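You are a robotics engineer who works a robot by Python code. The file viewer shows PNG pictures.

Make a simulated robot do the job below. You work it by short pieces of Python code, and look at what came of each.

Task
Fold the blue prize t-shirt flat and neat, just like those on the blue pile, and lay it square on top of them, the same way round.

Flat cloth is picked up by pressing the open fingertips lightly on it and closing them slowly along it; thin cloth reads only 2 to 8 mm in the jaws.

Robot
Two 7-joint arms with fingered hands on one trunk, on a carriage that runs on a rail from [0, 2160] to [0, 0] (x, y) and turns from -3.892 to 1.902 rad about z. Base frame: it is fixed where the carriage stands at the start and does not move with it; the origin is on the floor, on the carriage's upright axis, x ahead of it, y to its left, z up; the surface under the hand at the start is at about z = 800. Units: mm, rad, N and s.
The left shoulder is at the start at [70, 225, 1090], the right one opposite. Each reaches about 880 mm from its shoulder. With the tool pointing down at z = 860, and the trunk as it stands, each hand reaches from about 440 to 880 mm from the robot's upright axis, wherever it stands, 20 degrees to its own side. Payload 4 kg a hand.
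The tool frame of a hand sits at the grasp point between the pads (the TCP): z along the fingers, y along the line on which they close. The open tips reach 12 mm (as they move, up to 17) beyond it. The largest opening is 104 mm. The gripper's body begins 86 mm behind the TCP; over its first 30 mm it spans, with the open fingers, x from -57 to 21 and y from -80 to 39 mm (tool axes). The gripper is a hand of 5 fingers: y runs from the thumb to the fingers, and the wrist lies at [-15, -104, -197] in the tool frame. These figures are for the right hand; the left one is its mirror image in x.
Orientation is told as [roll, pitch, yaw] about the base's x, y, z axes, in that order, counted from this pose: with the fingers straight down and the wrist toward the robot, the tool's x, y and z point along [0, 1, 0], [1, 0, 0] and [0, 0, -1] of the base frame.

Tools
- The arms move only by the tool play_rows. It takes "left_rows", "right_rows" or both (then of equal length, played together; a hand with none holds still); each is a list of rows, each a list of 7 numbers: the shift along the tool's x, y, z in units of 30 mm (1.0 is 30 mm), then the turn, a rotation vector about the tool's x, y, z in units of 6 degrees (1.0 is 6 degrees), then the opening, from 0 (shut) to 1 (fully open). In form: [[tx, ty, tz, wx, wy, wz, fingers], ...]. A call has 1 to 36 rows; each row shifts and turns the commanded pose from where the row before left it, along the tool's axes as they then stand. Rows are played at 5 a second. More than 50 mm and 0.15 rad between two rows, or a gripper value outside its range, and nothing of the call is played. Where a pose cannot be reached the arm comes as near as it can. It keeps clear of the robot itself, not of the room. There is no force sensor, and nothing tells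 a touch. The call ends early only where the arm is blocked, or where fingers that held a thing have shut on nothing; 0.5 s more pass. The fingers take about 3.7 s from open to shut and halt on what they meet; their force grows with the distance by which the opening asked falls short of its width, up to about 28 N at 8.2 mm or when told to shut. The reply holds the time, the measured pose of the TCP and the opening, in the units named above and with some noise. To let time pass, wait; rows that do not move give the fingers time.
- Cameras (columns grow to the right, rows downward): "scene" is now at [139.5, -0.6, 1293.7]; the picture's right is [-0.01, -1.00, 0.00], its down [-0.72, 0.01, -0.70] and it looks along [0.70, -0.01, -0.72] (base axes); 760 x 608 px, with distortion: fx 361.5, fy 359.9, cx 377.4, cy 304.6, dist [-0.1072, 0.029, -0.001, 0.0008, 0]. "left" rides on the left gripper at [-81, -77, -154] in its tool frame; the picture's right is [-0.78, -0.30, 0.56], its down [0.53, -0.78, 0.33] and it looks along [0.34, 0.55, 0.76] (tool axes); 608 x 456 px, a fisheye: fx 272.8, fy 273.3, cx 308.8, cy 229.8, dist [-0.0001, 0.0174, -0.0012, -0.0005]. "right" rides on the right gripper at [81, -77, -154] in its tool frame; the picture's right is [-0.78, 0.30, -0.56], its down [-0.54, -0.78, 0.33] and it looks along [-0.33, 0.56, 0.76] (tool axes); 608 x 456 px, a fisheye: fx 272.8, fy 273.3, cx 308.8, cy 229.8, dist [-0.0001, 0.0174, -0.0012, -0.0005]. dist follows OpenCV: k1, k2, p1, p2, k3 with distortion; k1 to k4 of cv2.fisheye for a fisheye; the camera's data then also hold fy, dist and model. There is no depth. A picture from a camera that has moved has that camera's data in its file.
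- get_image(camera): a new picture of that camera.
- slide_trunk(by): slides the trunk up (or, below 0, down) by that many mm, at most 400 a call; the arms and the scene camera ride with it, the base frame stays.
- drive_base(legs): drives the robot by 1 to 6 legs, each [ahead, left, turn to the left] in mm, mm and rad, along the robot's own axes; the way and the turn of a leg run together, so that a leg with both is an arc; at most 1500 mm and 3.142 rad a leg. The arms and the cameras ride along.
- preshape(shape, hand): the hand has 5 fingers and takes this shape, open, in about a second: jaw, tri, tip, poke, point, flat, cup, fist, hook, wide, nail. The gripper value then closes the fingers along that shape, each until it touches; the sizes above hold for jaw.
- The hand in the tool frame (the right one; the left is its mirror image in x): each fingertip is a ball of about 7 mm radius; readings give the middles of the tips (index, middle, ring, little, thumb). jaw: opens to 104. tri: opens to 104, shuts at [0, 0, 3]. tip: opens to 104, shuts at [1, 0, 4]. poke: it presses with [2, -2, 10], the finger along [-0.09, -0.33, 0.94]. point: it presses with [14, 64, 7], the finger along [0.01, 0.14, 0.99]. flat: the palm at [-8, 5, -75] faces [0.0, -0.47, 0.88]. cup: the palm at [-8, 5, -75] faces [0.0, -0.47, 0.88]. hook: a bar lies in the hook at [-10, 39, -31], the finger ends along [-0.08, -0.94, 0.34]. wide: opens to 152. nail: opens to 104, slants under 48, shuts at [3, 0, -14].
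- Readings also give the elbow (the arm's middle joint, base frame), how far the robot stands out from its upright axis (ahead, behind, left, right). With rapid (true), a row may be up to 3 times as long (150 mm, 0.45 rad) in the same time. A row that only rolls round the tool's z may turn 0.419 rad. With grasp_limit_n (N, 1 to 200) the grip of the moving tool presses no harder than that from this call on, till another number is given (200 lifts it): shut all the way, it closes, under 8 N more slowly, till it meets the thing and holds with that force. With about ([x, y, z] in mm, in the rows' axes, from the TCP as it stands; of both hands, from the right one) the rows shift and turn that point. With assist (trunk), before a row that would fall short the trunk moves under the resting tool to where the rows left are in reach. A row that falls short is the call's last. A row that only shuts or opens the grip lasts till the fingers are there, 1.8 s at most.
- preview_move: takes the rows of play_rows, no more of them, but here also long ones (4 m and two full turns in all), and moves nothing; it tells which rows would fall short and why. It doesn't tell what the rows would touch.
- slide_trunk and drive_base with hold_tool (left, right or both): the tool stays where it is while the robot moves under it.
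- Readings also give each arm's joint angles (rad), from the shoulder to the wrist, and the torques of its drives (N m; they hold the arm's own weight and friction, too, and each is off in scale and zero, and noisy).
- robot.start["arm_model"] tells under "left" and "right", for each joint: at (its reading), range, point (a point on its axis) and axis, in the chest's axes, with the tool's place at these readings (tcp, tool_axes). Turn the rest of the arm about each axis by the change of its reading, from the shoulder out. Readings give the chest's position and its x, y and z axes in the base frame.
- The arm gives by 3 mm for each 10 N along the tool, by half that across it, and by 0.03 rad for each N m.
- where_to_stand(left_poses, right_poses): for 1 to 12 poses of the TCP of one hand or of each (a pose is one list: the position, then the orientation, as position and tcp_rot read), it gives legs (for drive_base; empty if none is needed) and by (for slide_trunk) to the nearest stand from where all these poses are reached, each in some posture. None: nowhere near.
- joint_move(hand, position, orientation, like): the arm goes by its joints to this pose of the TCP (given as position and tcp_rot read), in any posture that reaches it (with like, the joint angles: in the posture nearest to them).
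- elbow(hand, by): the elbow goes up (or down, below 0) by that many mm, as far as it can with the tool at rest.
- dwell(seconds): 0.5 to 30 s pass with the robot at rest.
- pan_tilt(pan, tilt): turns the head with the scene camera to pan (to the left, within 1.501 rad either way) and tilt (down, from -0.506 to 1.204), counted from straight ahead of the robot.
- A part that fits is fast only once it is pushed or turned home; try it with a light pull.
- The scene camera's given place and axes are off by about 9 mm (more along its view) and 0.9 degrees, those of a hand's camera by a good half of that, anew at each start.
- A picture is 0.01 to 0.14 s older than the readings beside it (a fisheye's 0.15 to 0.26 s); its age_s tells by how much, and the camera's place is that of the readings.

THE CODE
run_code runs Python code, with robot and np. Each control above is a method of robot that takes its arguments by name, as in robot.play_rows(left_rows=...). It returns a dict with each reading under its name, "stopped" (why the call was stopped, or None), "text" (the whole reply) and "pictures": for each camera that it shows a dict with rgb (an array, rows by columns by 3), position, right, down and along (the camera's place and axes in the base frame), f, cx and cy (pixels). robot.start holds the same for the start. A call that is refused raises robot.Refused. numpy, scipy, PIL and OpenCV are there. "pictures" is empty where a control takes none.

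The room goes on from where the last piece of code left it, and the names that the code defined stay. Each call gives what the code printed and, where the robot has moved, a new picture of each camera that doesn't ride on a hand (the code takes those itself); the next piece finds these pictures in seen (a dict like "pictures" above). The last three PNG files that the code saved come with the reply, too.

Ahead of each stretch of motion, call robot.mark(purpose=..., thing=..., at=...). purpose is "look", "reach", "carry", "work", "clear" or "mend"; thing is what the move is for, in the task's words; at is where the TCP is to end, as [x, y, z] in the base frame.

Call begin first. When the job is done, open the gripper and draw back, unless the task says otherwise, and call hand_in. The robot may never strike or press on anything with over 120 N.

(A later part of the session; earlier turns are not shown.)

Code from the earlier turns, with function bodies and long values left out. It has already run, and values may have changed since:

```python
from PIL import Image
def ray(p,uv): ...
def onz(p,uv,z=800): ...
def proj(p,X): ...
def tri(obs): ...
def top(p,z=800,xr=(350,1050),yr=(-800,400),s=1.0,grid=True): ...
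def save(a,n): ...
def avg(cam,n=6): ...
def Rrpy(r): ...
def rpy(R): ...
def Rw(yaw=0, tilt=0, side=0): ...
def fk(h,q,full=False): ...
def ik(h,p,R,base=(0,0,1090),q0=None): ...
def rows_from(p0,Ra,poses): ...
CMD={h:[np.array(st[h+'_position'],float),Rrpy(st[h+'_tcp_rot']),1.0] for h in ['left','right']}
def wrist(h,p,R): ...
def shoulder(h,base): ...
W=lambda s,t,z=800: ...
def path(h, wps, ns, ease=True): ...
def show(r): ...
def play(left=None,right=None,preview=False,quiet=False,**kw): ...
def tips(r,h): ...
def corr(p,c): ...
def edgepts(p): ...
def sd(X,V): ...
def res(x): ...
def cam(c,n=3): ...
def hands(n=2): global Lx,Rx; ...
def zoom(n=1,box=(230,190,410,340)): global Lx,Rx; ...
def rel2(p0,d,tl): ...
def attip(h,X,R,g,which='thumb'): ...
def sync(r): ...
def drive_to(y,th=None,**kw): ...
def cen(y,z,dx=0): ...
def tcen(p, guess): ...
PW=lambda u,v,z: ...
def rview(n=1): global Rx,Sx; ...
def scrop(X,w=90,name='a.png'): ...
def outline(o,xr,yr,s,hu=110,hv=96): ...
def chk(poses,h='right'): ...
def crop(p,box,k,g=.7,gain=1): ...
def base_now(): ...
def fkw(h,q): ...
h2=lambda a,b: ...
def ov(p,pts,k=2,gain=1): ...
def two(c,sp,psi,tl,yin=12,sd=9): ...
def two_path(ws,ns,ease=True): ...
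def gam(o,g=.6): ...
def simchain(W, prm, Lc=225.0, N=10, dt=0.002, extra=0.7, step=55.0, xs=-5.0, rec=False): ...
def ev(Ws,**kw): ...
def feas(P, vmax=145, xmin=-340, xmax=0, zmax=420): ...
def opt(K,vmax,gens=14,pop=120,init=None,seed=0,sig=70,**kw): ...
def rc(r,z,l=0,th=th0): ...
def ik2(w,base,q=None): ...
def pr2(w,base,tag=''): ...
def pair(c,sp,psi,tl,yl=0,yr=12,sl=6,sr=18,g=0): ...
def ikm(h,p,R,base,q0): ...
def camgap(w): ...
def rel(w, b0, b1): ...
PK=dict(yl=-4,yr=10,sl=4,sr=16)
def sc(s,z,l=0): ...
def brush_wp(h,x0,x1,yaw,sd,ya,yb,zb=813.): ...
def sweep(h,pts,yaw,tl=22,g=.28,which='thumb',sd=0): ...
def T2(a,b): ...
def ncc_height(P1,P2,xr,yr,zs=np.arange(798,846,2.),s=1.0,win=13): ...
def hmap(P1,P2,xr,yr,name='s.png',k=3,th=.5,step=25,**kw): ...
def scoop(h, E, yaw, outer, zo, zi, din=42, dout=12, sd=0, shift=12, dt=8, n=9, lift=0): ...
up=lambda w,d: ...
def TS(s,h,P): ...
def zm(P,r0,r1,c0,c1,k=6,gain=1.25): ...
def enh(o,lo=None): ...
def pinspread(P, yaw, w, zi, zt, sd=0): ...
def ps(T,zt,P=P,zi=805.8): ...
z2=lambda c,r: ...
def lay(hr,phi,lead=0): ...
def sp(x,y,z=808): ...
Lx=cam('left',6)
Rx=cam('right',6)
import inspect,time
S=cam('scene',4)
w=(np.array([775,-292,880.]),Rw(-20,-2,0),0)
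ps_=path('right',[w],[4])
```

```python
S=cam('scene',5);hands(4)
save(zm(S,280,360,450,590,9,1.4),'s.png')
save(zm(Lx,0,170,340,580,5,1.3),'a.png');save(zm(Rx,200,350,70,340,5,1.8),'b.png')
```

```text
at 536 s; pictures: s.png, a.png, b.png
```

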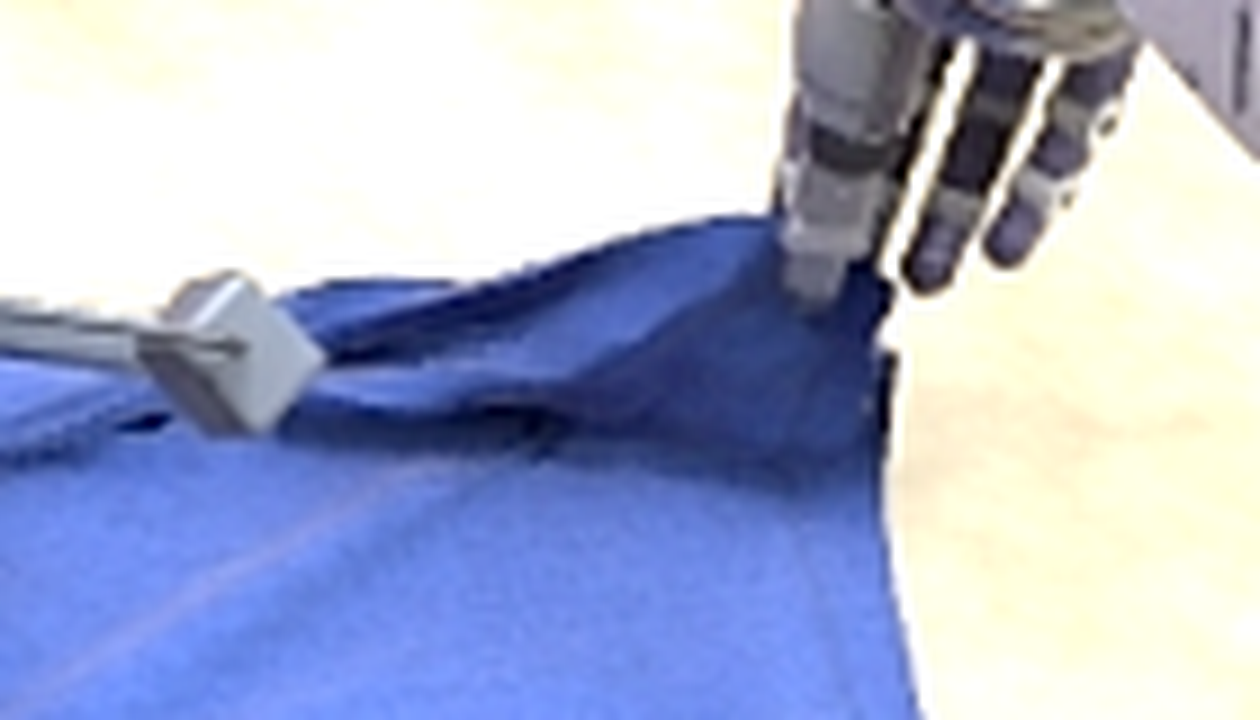

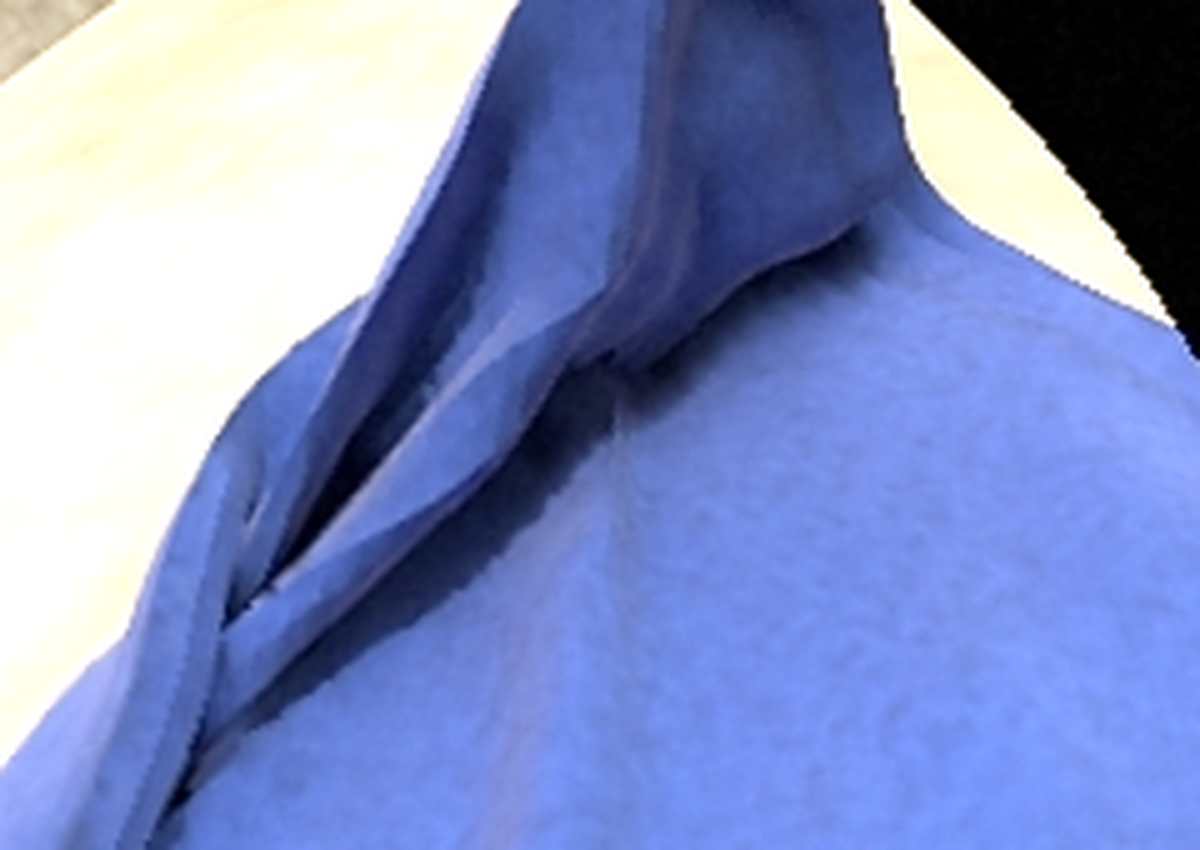

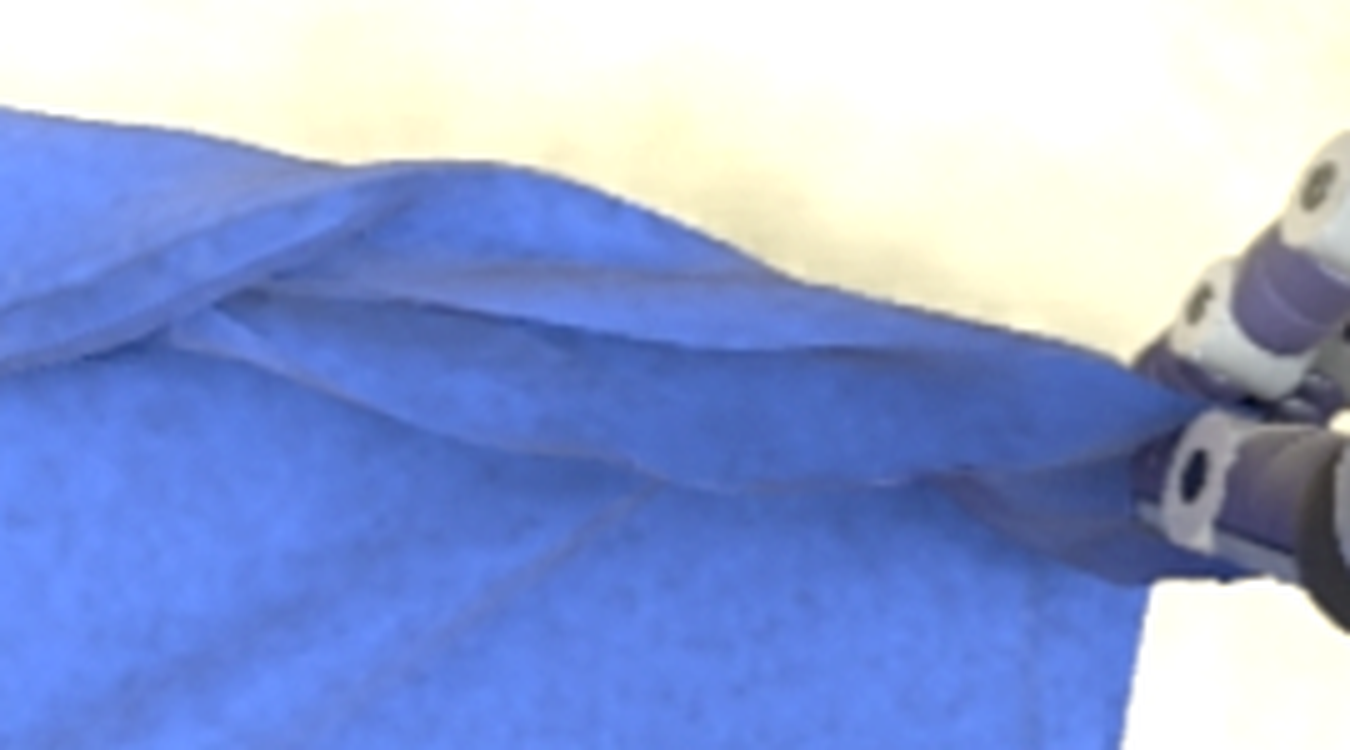

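```python
w=(np.array([752,-308,874.]),Rw(-20,-4,0),0)
ps_=path('right',[w],[4]);print(chk(ps_))
robot.mark(purpose='work',thing='blue prize t-shirt',at=w[0].tolist())
r=play(right=ps_);time.sleep(.4);hands(3)
```

```text
every row is in reach
left [721.6 -41.9 817.4] err [-0.4  0.1 -0.1] rot [ 0.004  0.001 -0.001] open 12.2 q [1.363, 0.262, -1.756, 1.147, 0.731, -0.908, 1.271]
right [ 752.4 -307.5  874.2] err [0.4 0.5 0.2] rot [ 0.002 -0.001  0.002] open 0.0 q [1.299, 0.295, -1.199, 0.717, 0.834, -1.091, 0.681]
t 537.4 stopped None chest [-0.1, 4.0, 1170.8] [2.5, 6.7, -0.132]
at 538 s; pictures: scene, a.png, b.png
```

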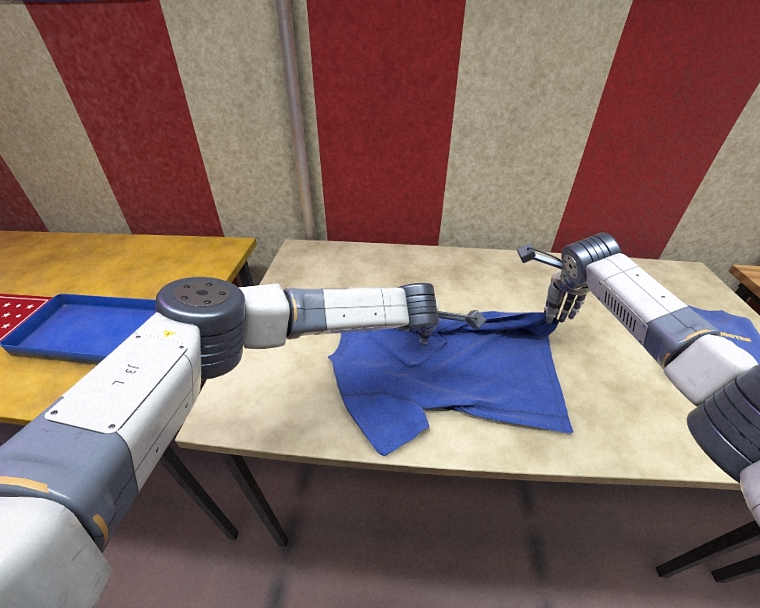

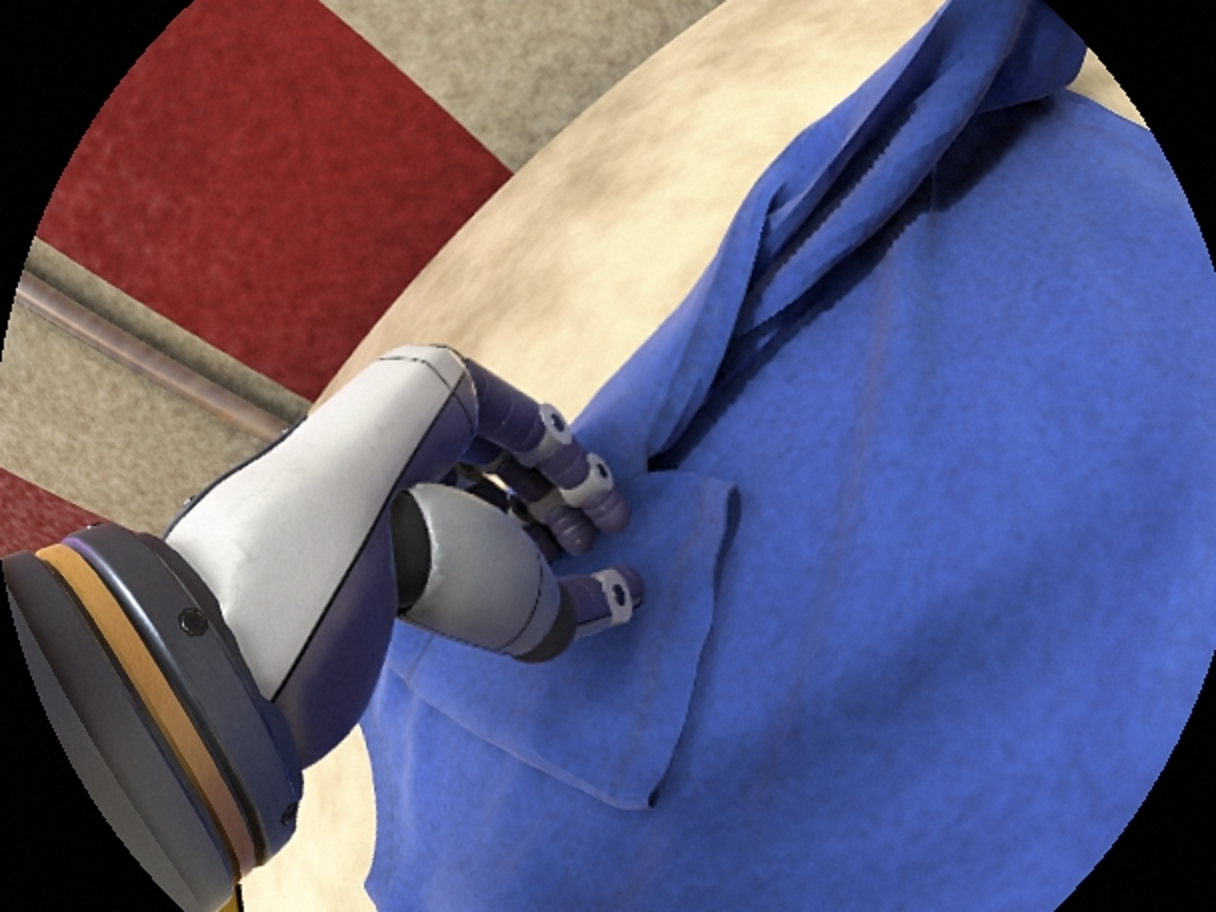

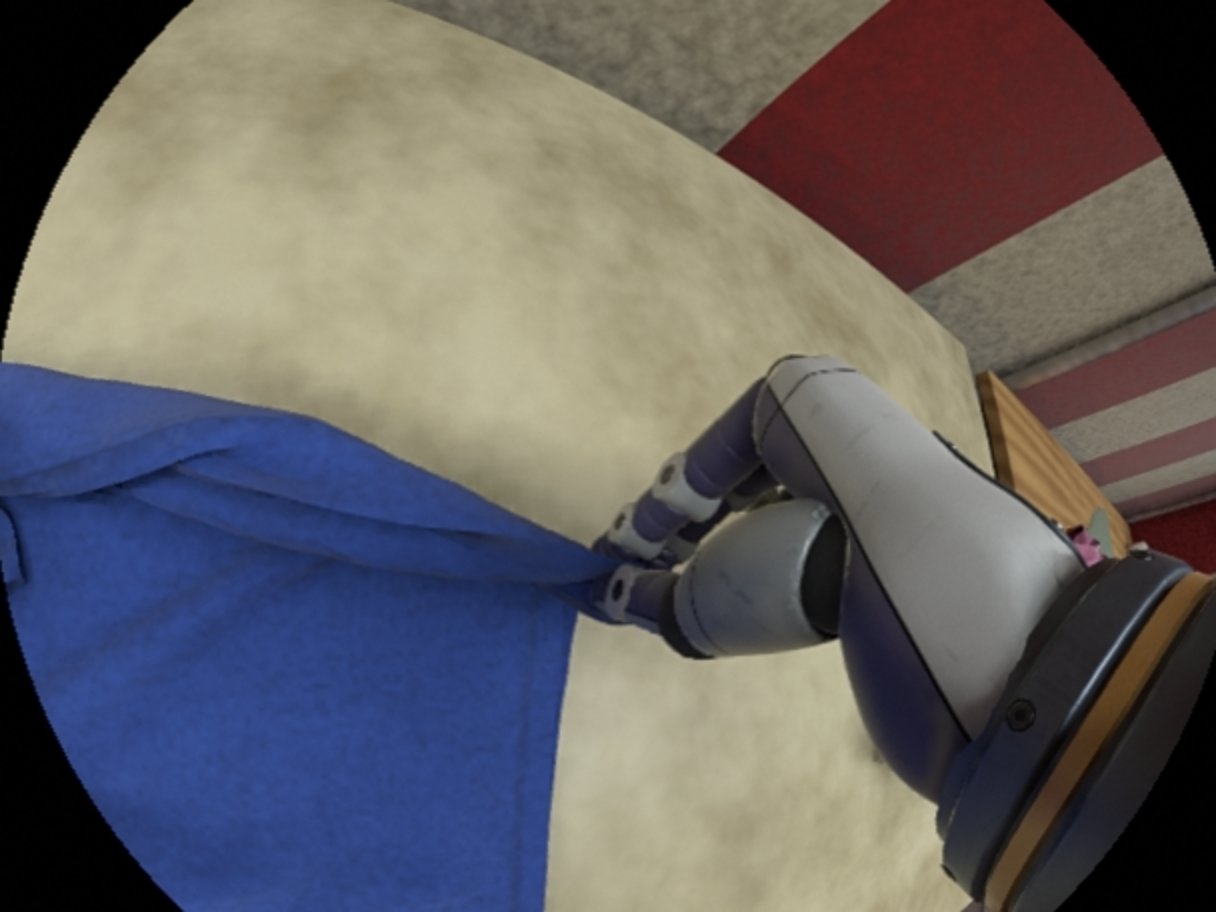

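```python
w1=(np.array([728,-309,858.]),Rw(-20,-8,0),0)
w=(np.array([706,-306,832.]),Rw(-20,-12,0),0)
ps_=path('right',[w1,w],[3,3]);print(chk(ps_))
robot.mark(purpose='work',thing='blue prize t-shirt',at=w[0].tolist())
r=play(right=ps_);time.sleep(.4);hands(3)
```

```text
every row is in reach
left [721.7 -41.8 817.3] err [-0.3  0.2 -0.2] rot [ 0.004  0.001 -0.001] open 12.2 q [1.365, 0.262, -1.756, 1.147, 0.731, -0.909, 1.271]
right [ 705.8 -305.9  831.6] err [-0.2  0.1 -0.4] rot [0.001 0.003 0.   ] open 0.0 q [1.234, 0.365, -1.215, 0.826, 0.913, -1.18, 0.695]
t 539.6 stopped None chest [-0.0, 4.1, 1170.2] [2.5, 6.7, -0.132]
at 540 s; pictures: scene, a.png, b.png
```

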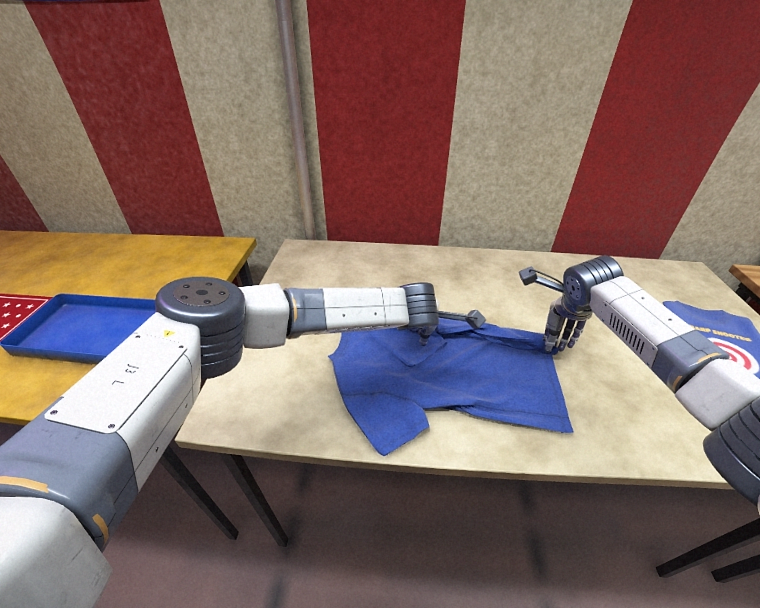

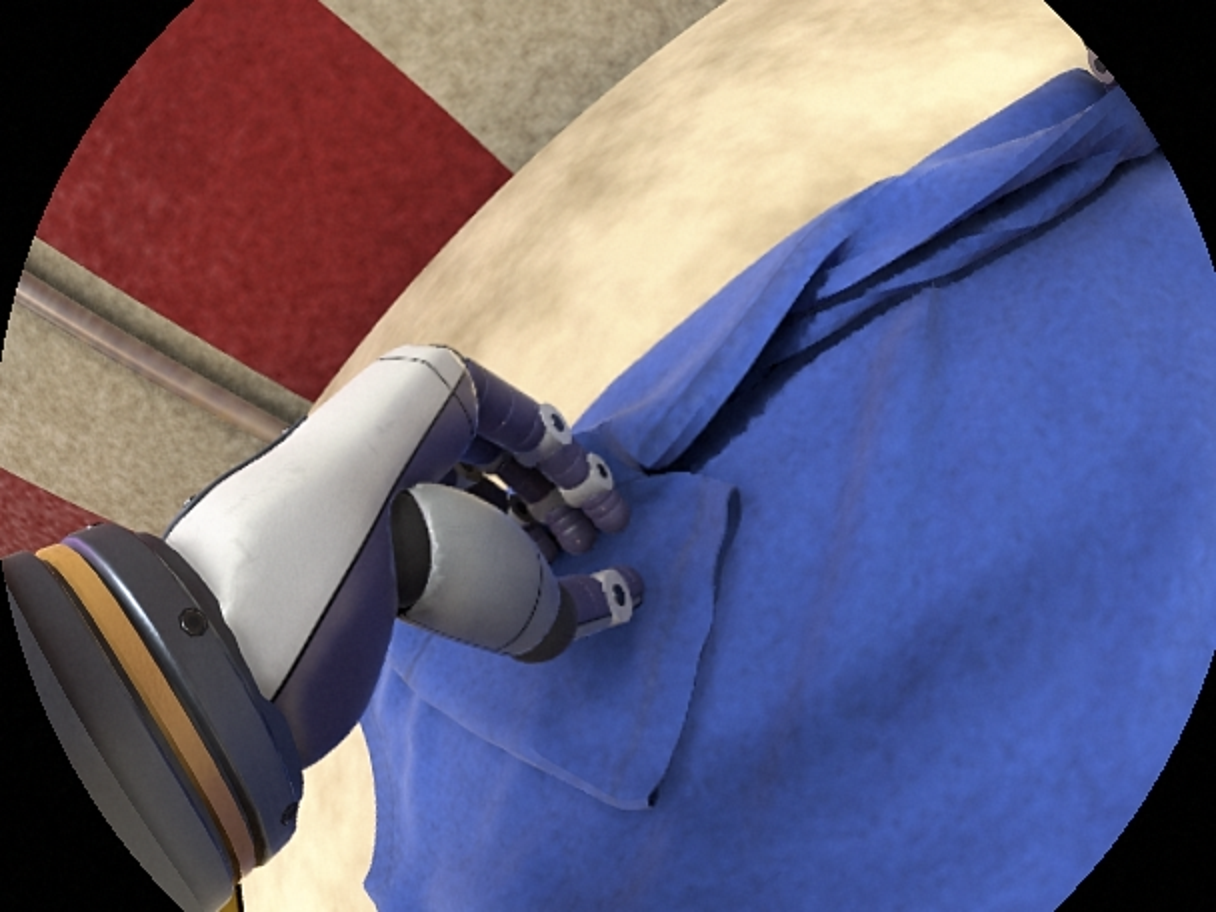

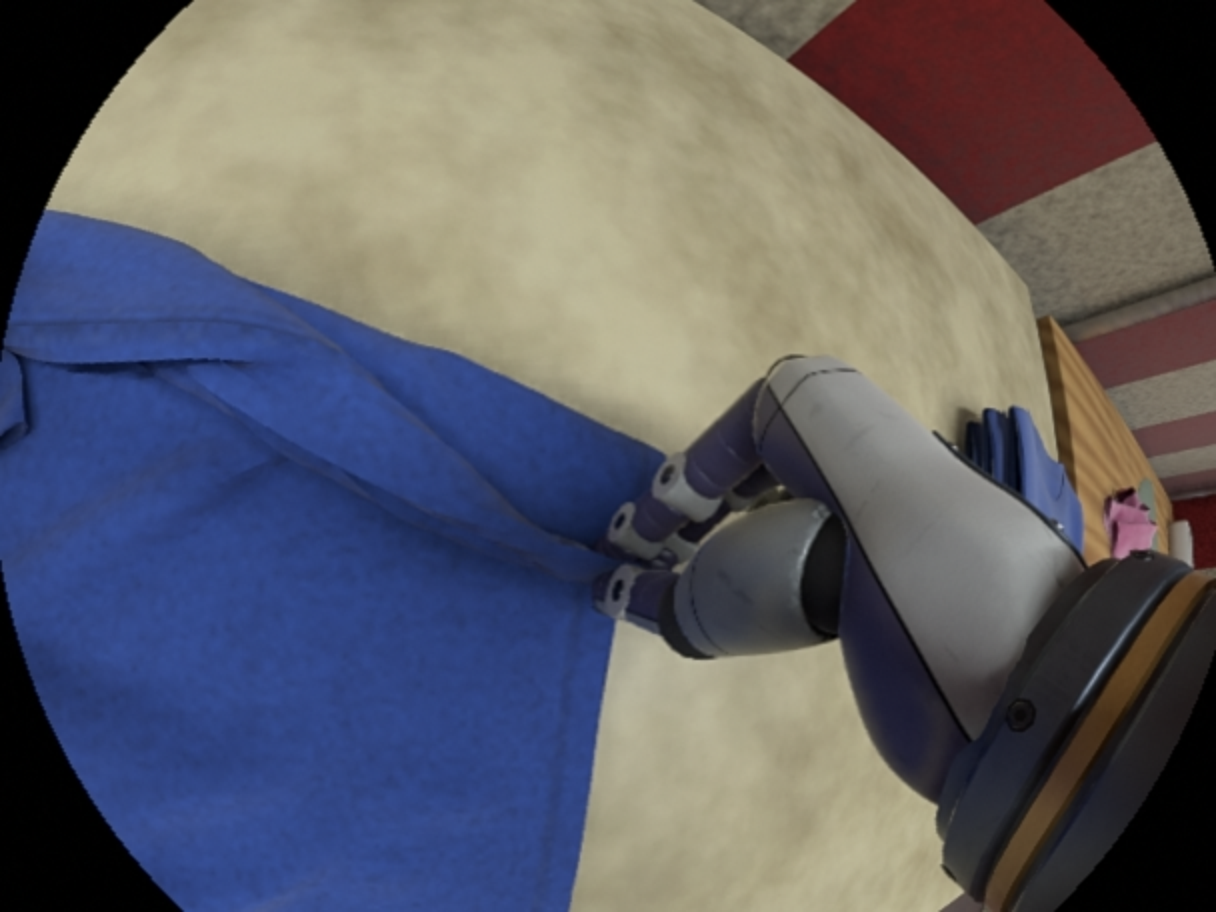

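```python
hands(4)
Z,C=hmap(Rx,Lx,(640,840),(-340,-40),k=4,step=14)
save(zm(Lx,20,250,300,580,4,1.2),'a.png');save(zm(Rx,100,330,0,340,4,1.7),'b.png')
```

```text
at 540 s; pictures: s.png, a.png, b.png
```

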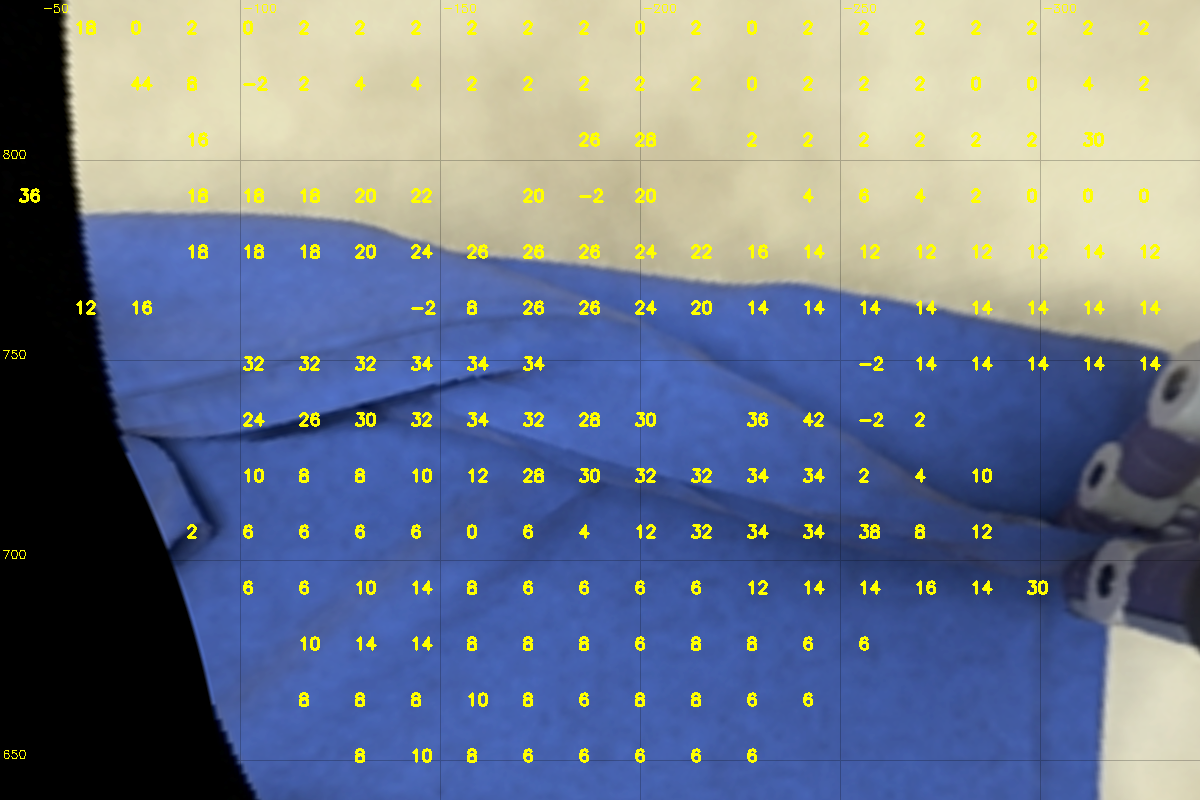

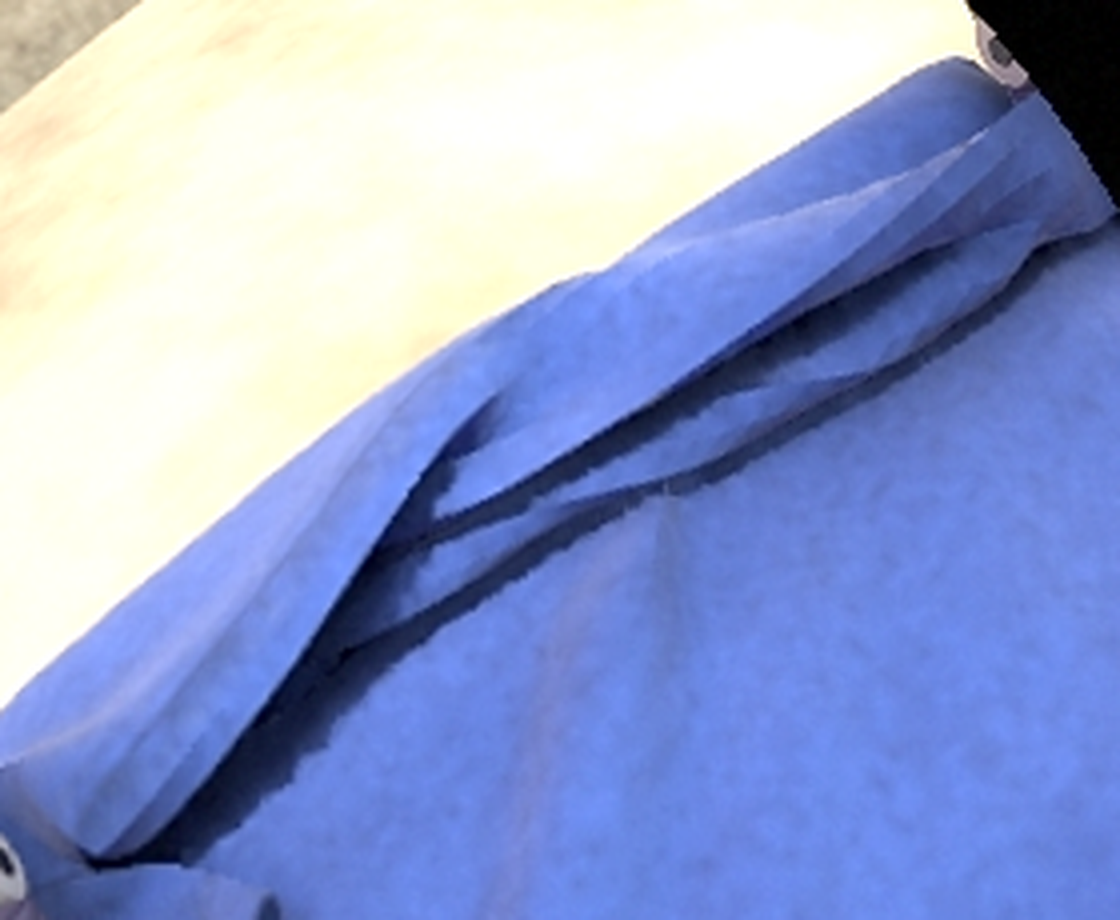

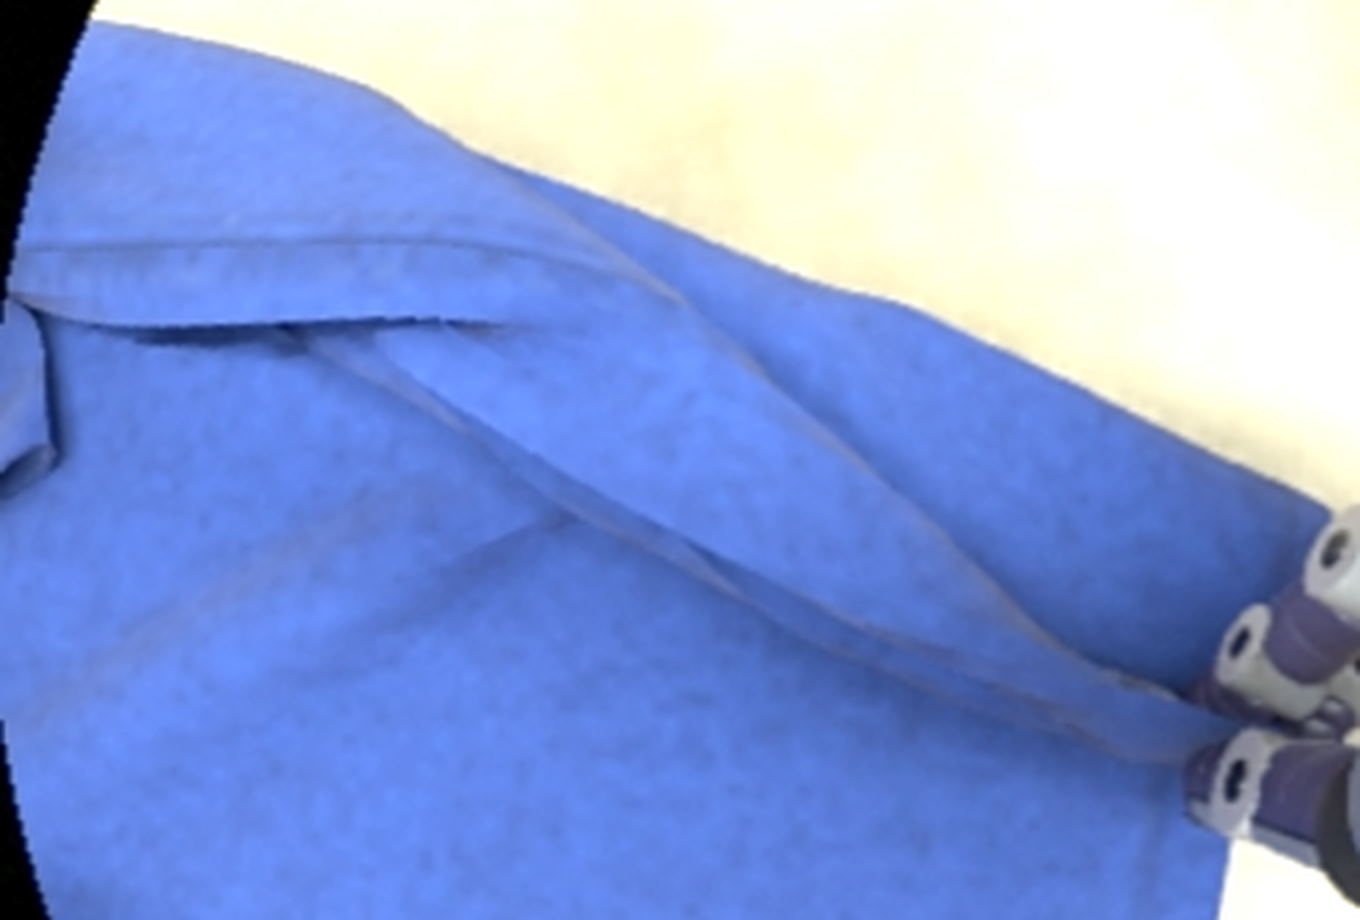

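```python
w1=(np.array([752,-298,858.]),Rw(-20,-3,0),0)
w=(np.array([808,-290,853.]),Rw(-20,8,0),0)
ps_=path('right',[w1,w],[4,4]);print(chk(ps_))
robot.mark(purpose='work',thing='blue prize t-shirt',at=w[0].tolist())
r=play(right=ps_);time.sleep(.4);hands(3)
```

```text
every row is in reach
left [721.6 -41.9 817.4] err [-0.4  0.1 -0.1] rot [ 0.004 -0.001 -0.001] open 12.2 q [1.365, 0.262, -1.756, 1.147, 0.731, -0.909, 1.271]
right [ 808.5 -290.5  853.4] err [ 0.5 -0.5  0.4] rot [-0.005  0.001  0.004] open 0.0 q [1.3, 0.096, -1.236, 0.382, 0.693, -0.773, 0.721]
t 541.7 stopped None chest [-0.0, 4.2, 1170.2] [2.5, 6.7, -0.132]
at 542 s; pictures: scene, a.png, b.png
```

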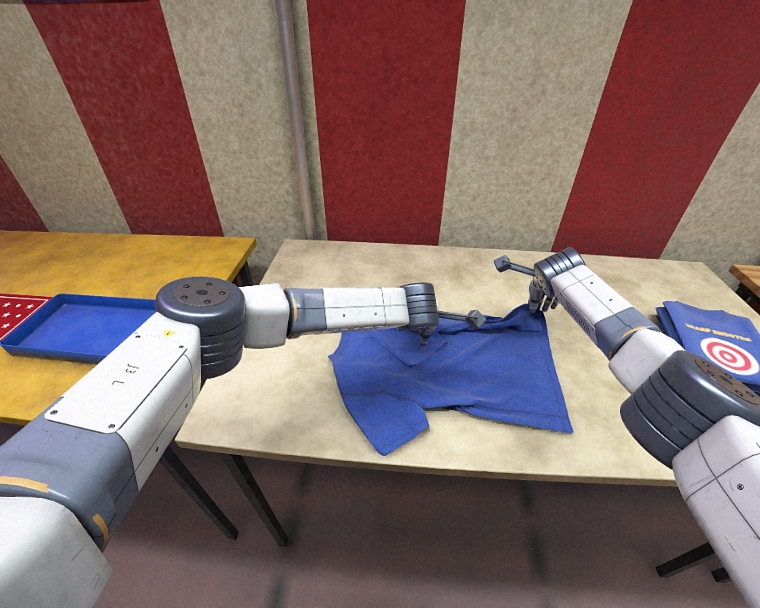

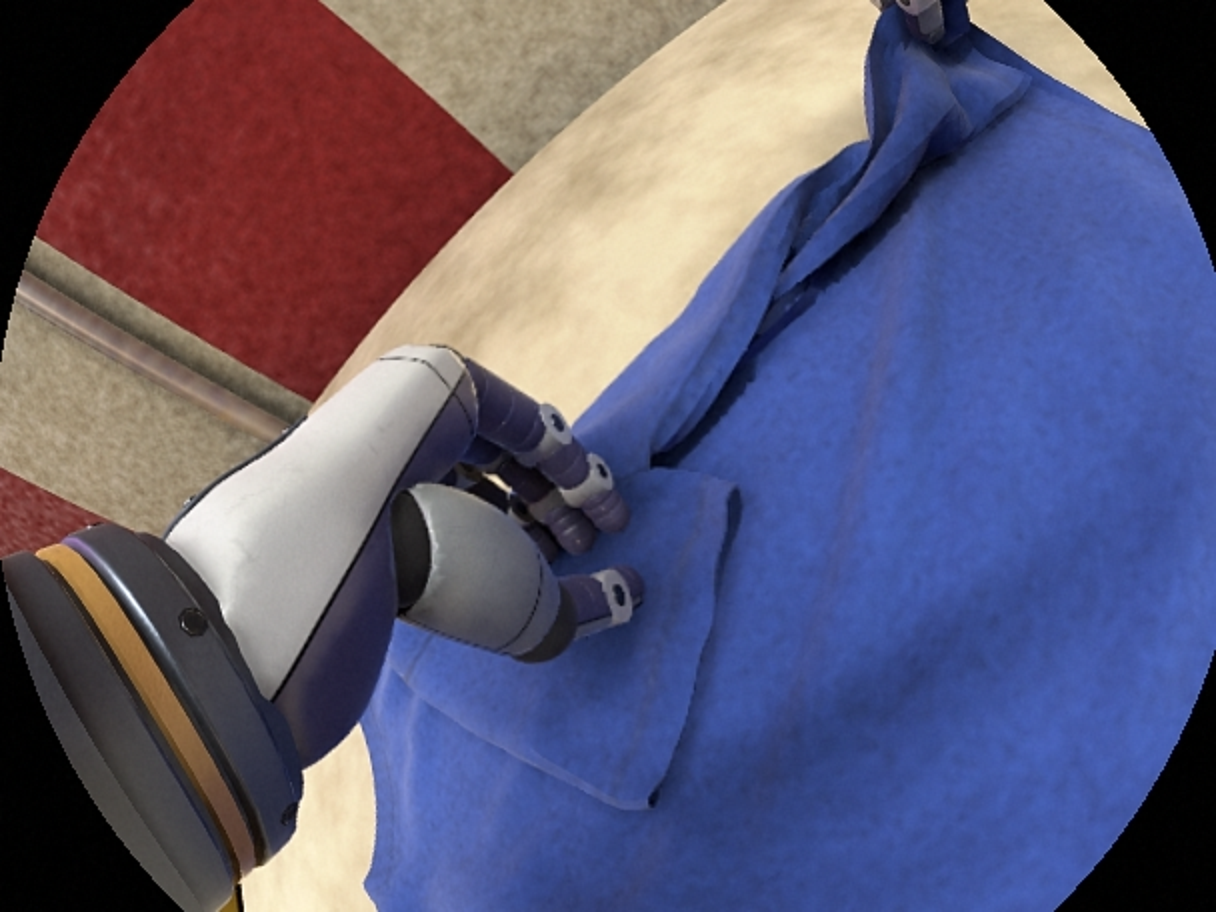

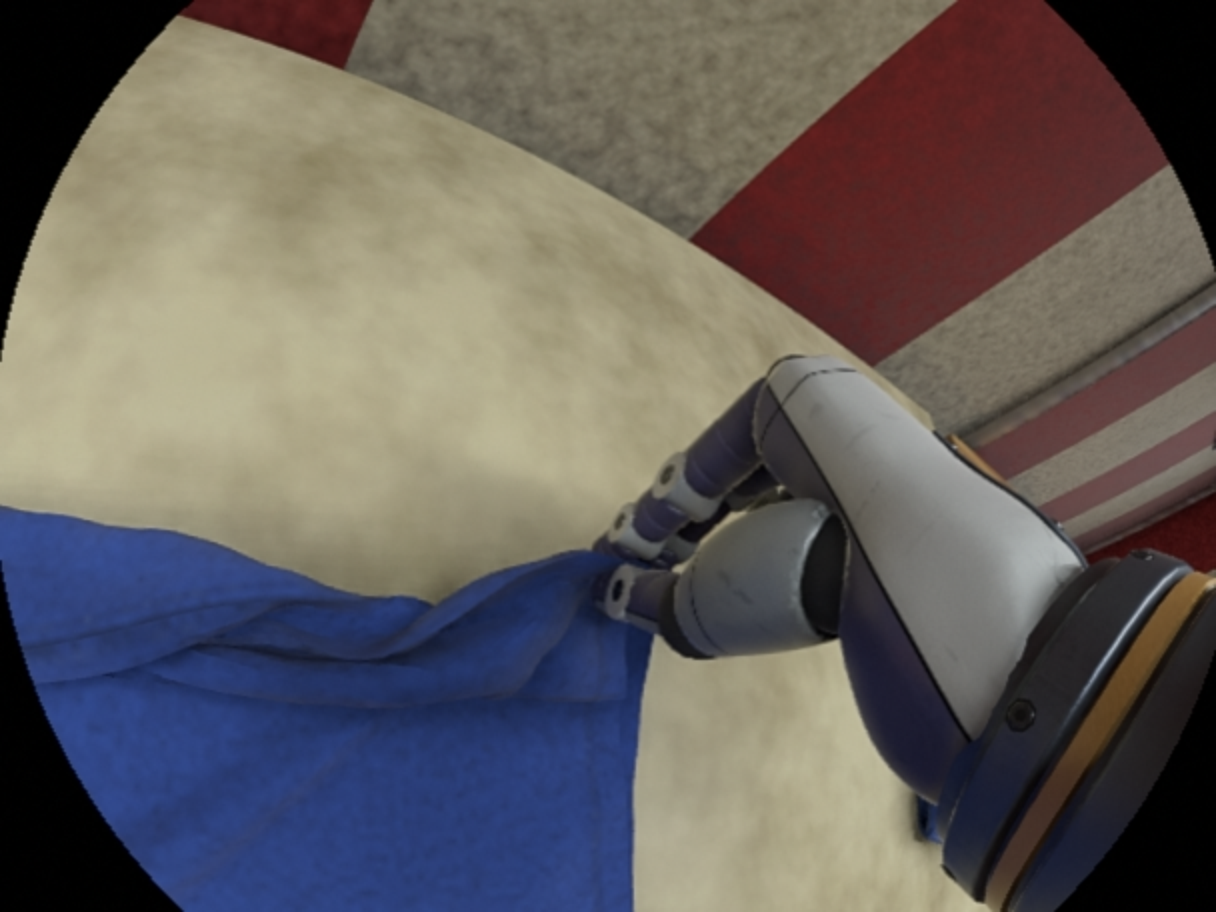

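```python
hands(4)
Z,C=hmap(Rx,Lx,(660,860),(-340,-40),k=4,step=12)
save(zm(Lx,0,250,300,560,4,1.2),'a.png');save(zm(Rx,230,400,0,340,4,1.8),'b.png')
```

```text
at 542 s; pictures: s.png, a.png, b.png
```

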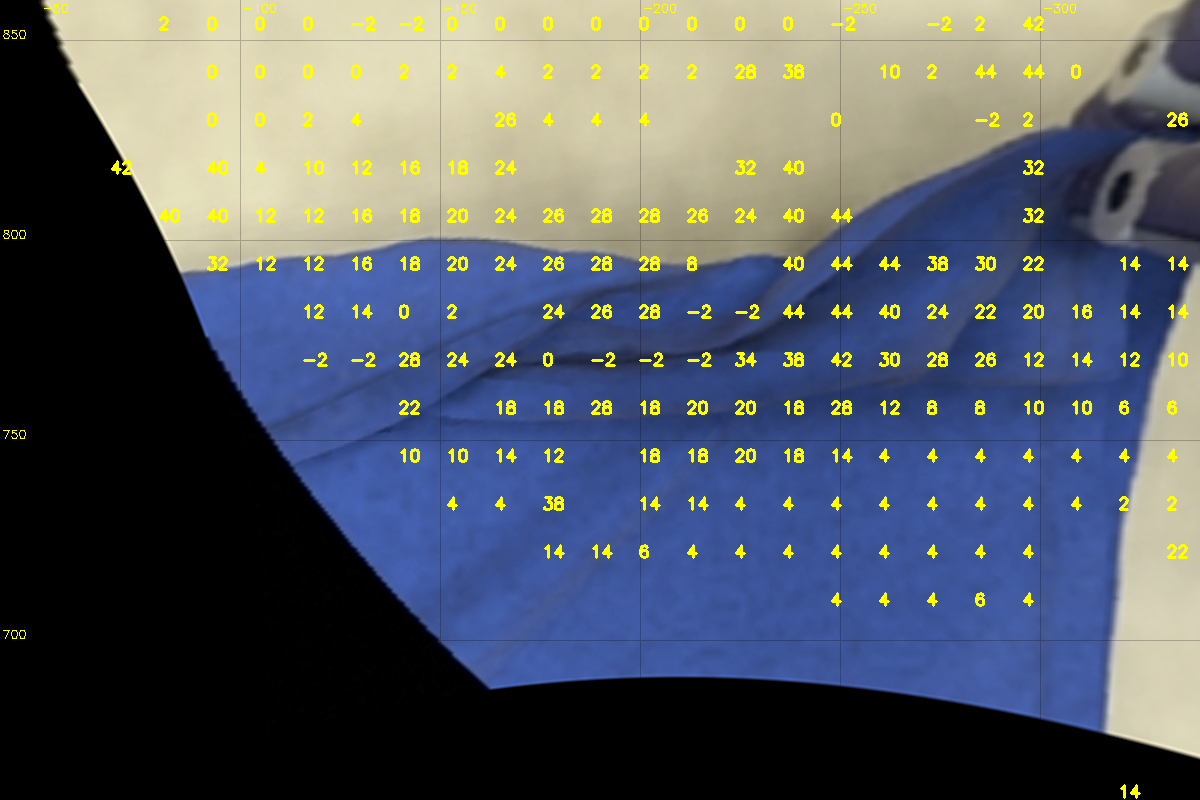

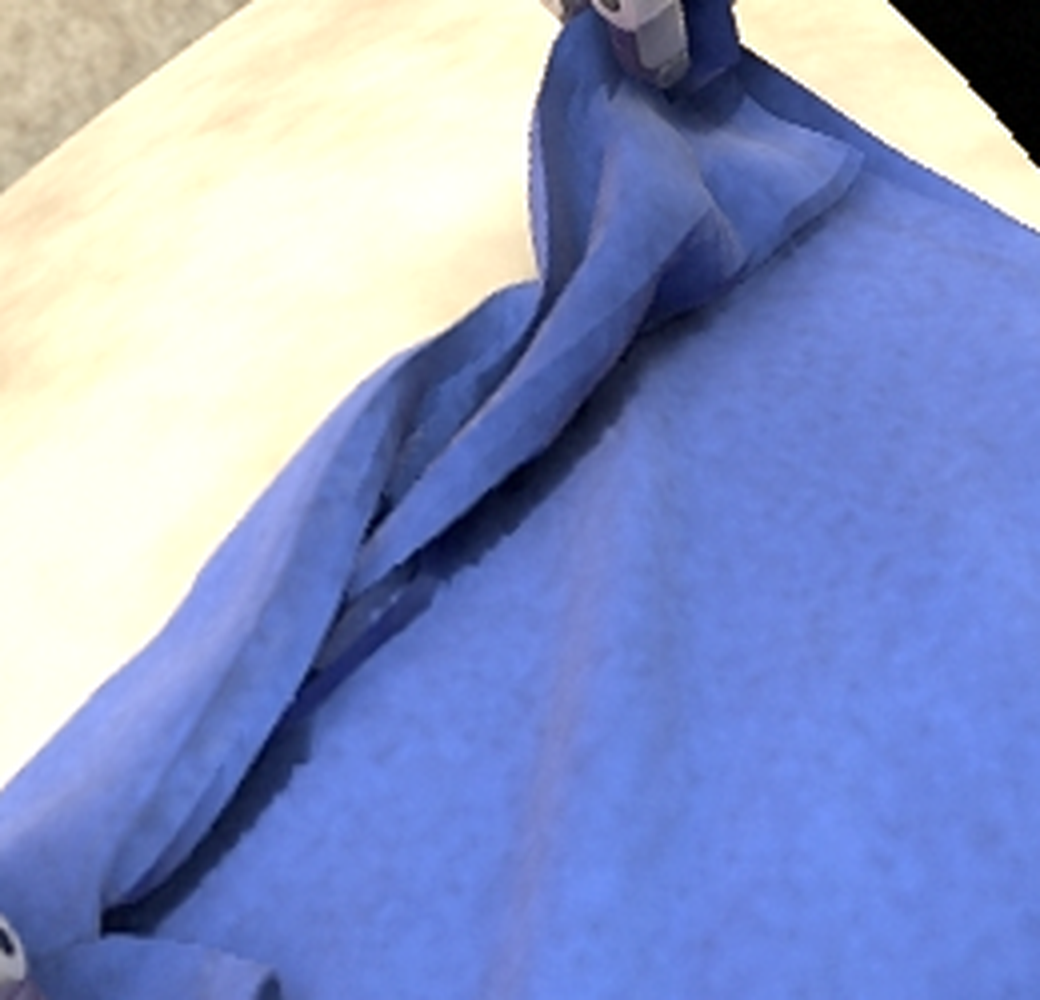

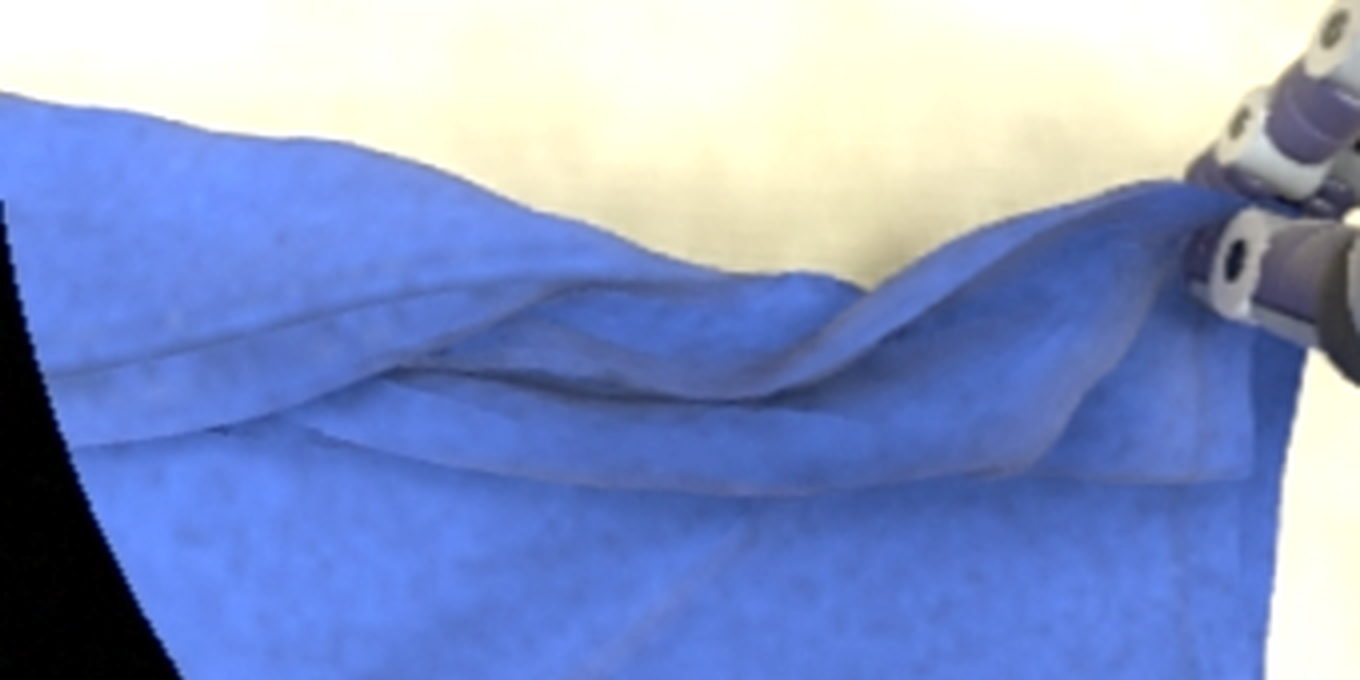

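```python
ws=[(np.array([780,-295,872.]),Rw(-20,2,0),0),(np.array([742,-299,857.]),Rw(-20,0,0),0),(np.array([738,-299,838.]),Rw(-20,3,0),0),(np.array([750,-298,826.]),Rw(-20,6,0),0)]
ps_=path('right',ws,[3,3,2,2]);print(chk(ps_))
robot.mark(purpose='work',thing='blue prize t-shirt',at=ws[-1][0].tolist())
r=play(right=ps_);time.sleep(.4);hands(4)
Z,C=hmap(Rx,Lx,(660,860),(-340,-40),k=4,step=12)
```

```text
every row is in reach
left [721.7 -41.8 817.3] err [-0.3  0.2 -0.2] rot [ 0.004  0.001 -0.001] open 13.0 q [1.365, 0.262, -1.756, 1.147, 0.731, -0.909, 1.271]
right [ 749.6 -297.9  825.8] err [-0.4  0.1 -0.2] rot [-0.     0.005  0.002] open 0.0 q [1.187, 0.365, -1.283, 0.908, 0.613, -0.949, 0.951]
t 544.2 stopped None chest [-0.0, 4.3, 1170.0] [2.5, 6.7, -0.132]
at 544 s; pictures: scene, a.png, b.png, s.png
```

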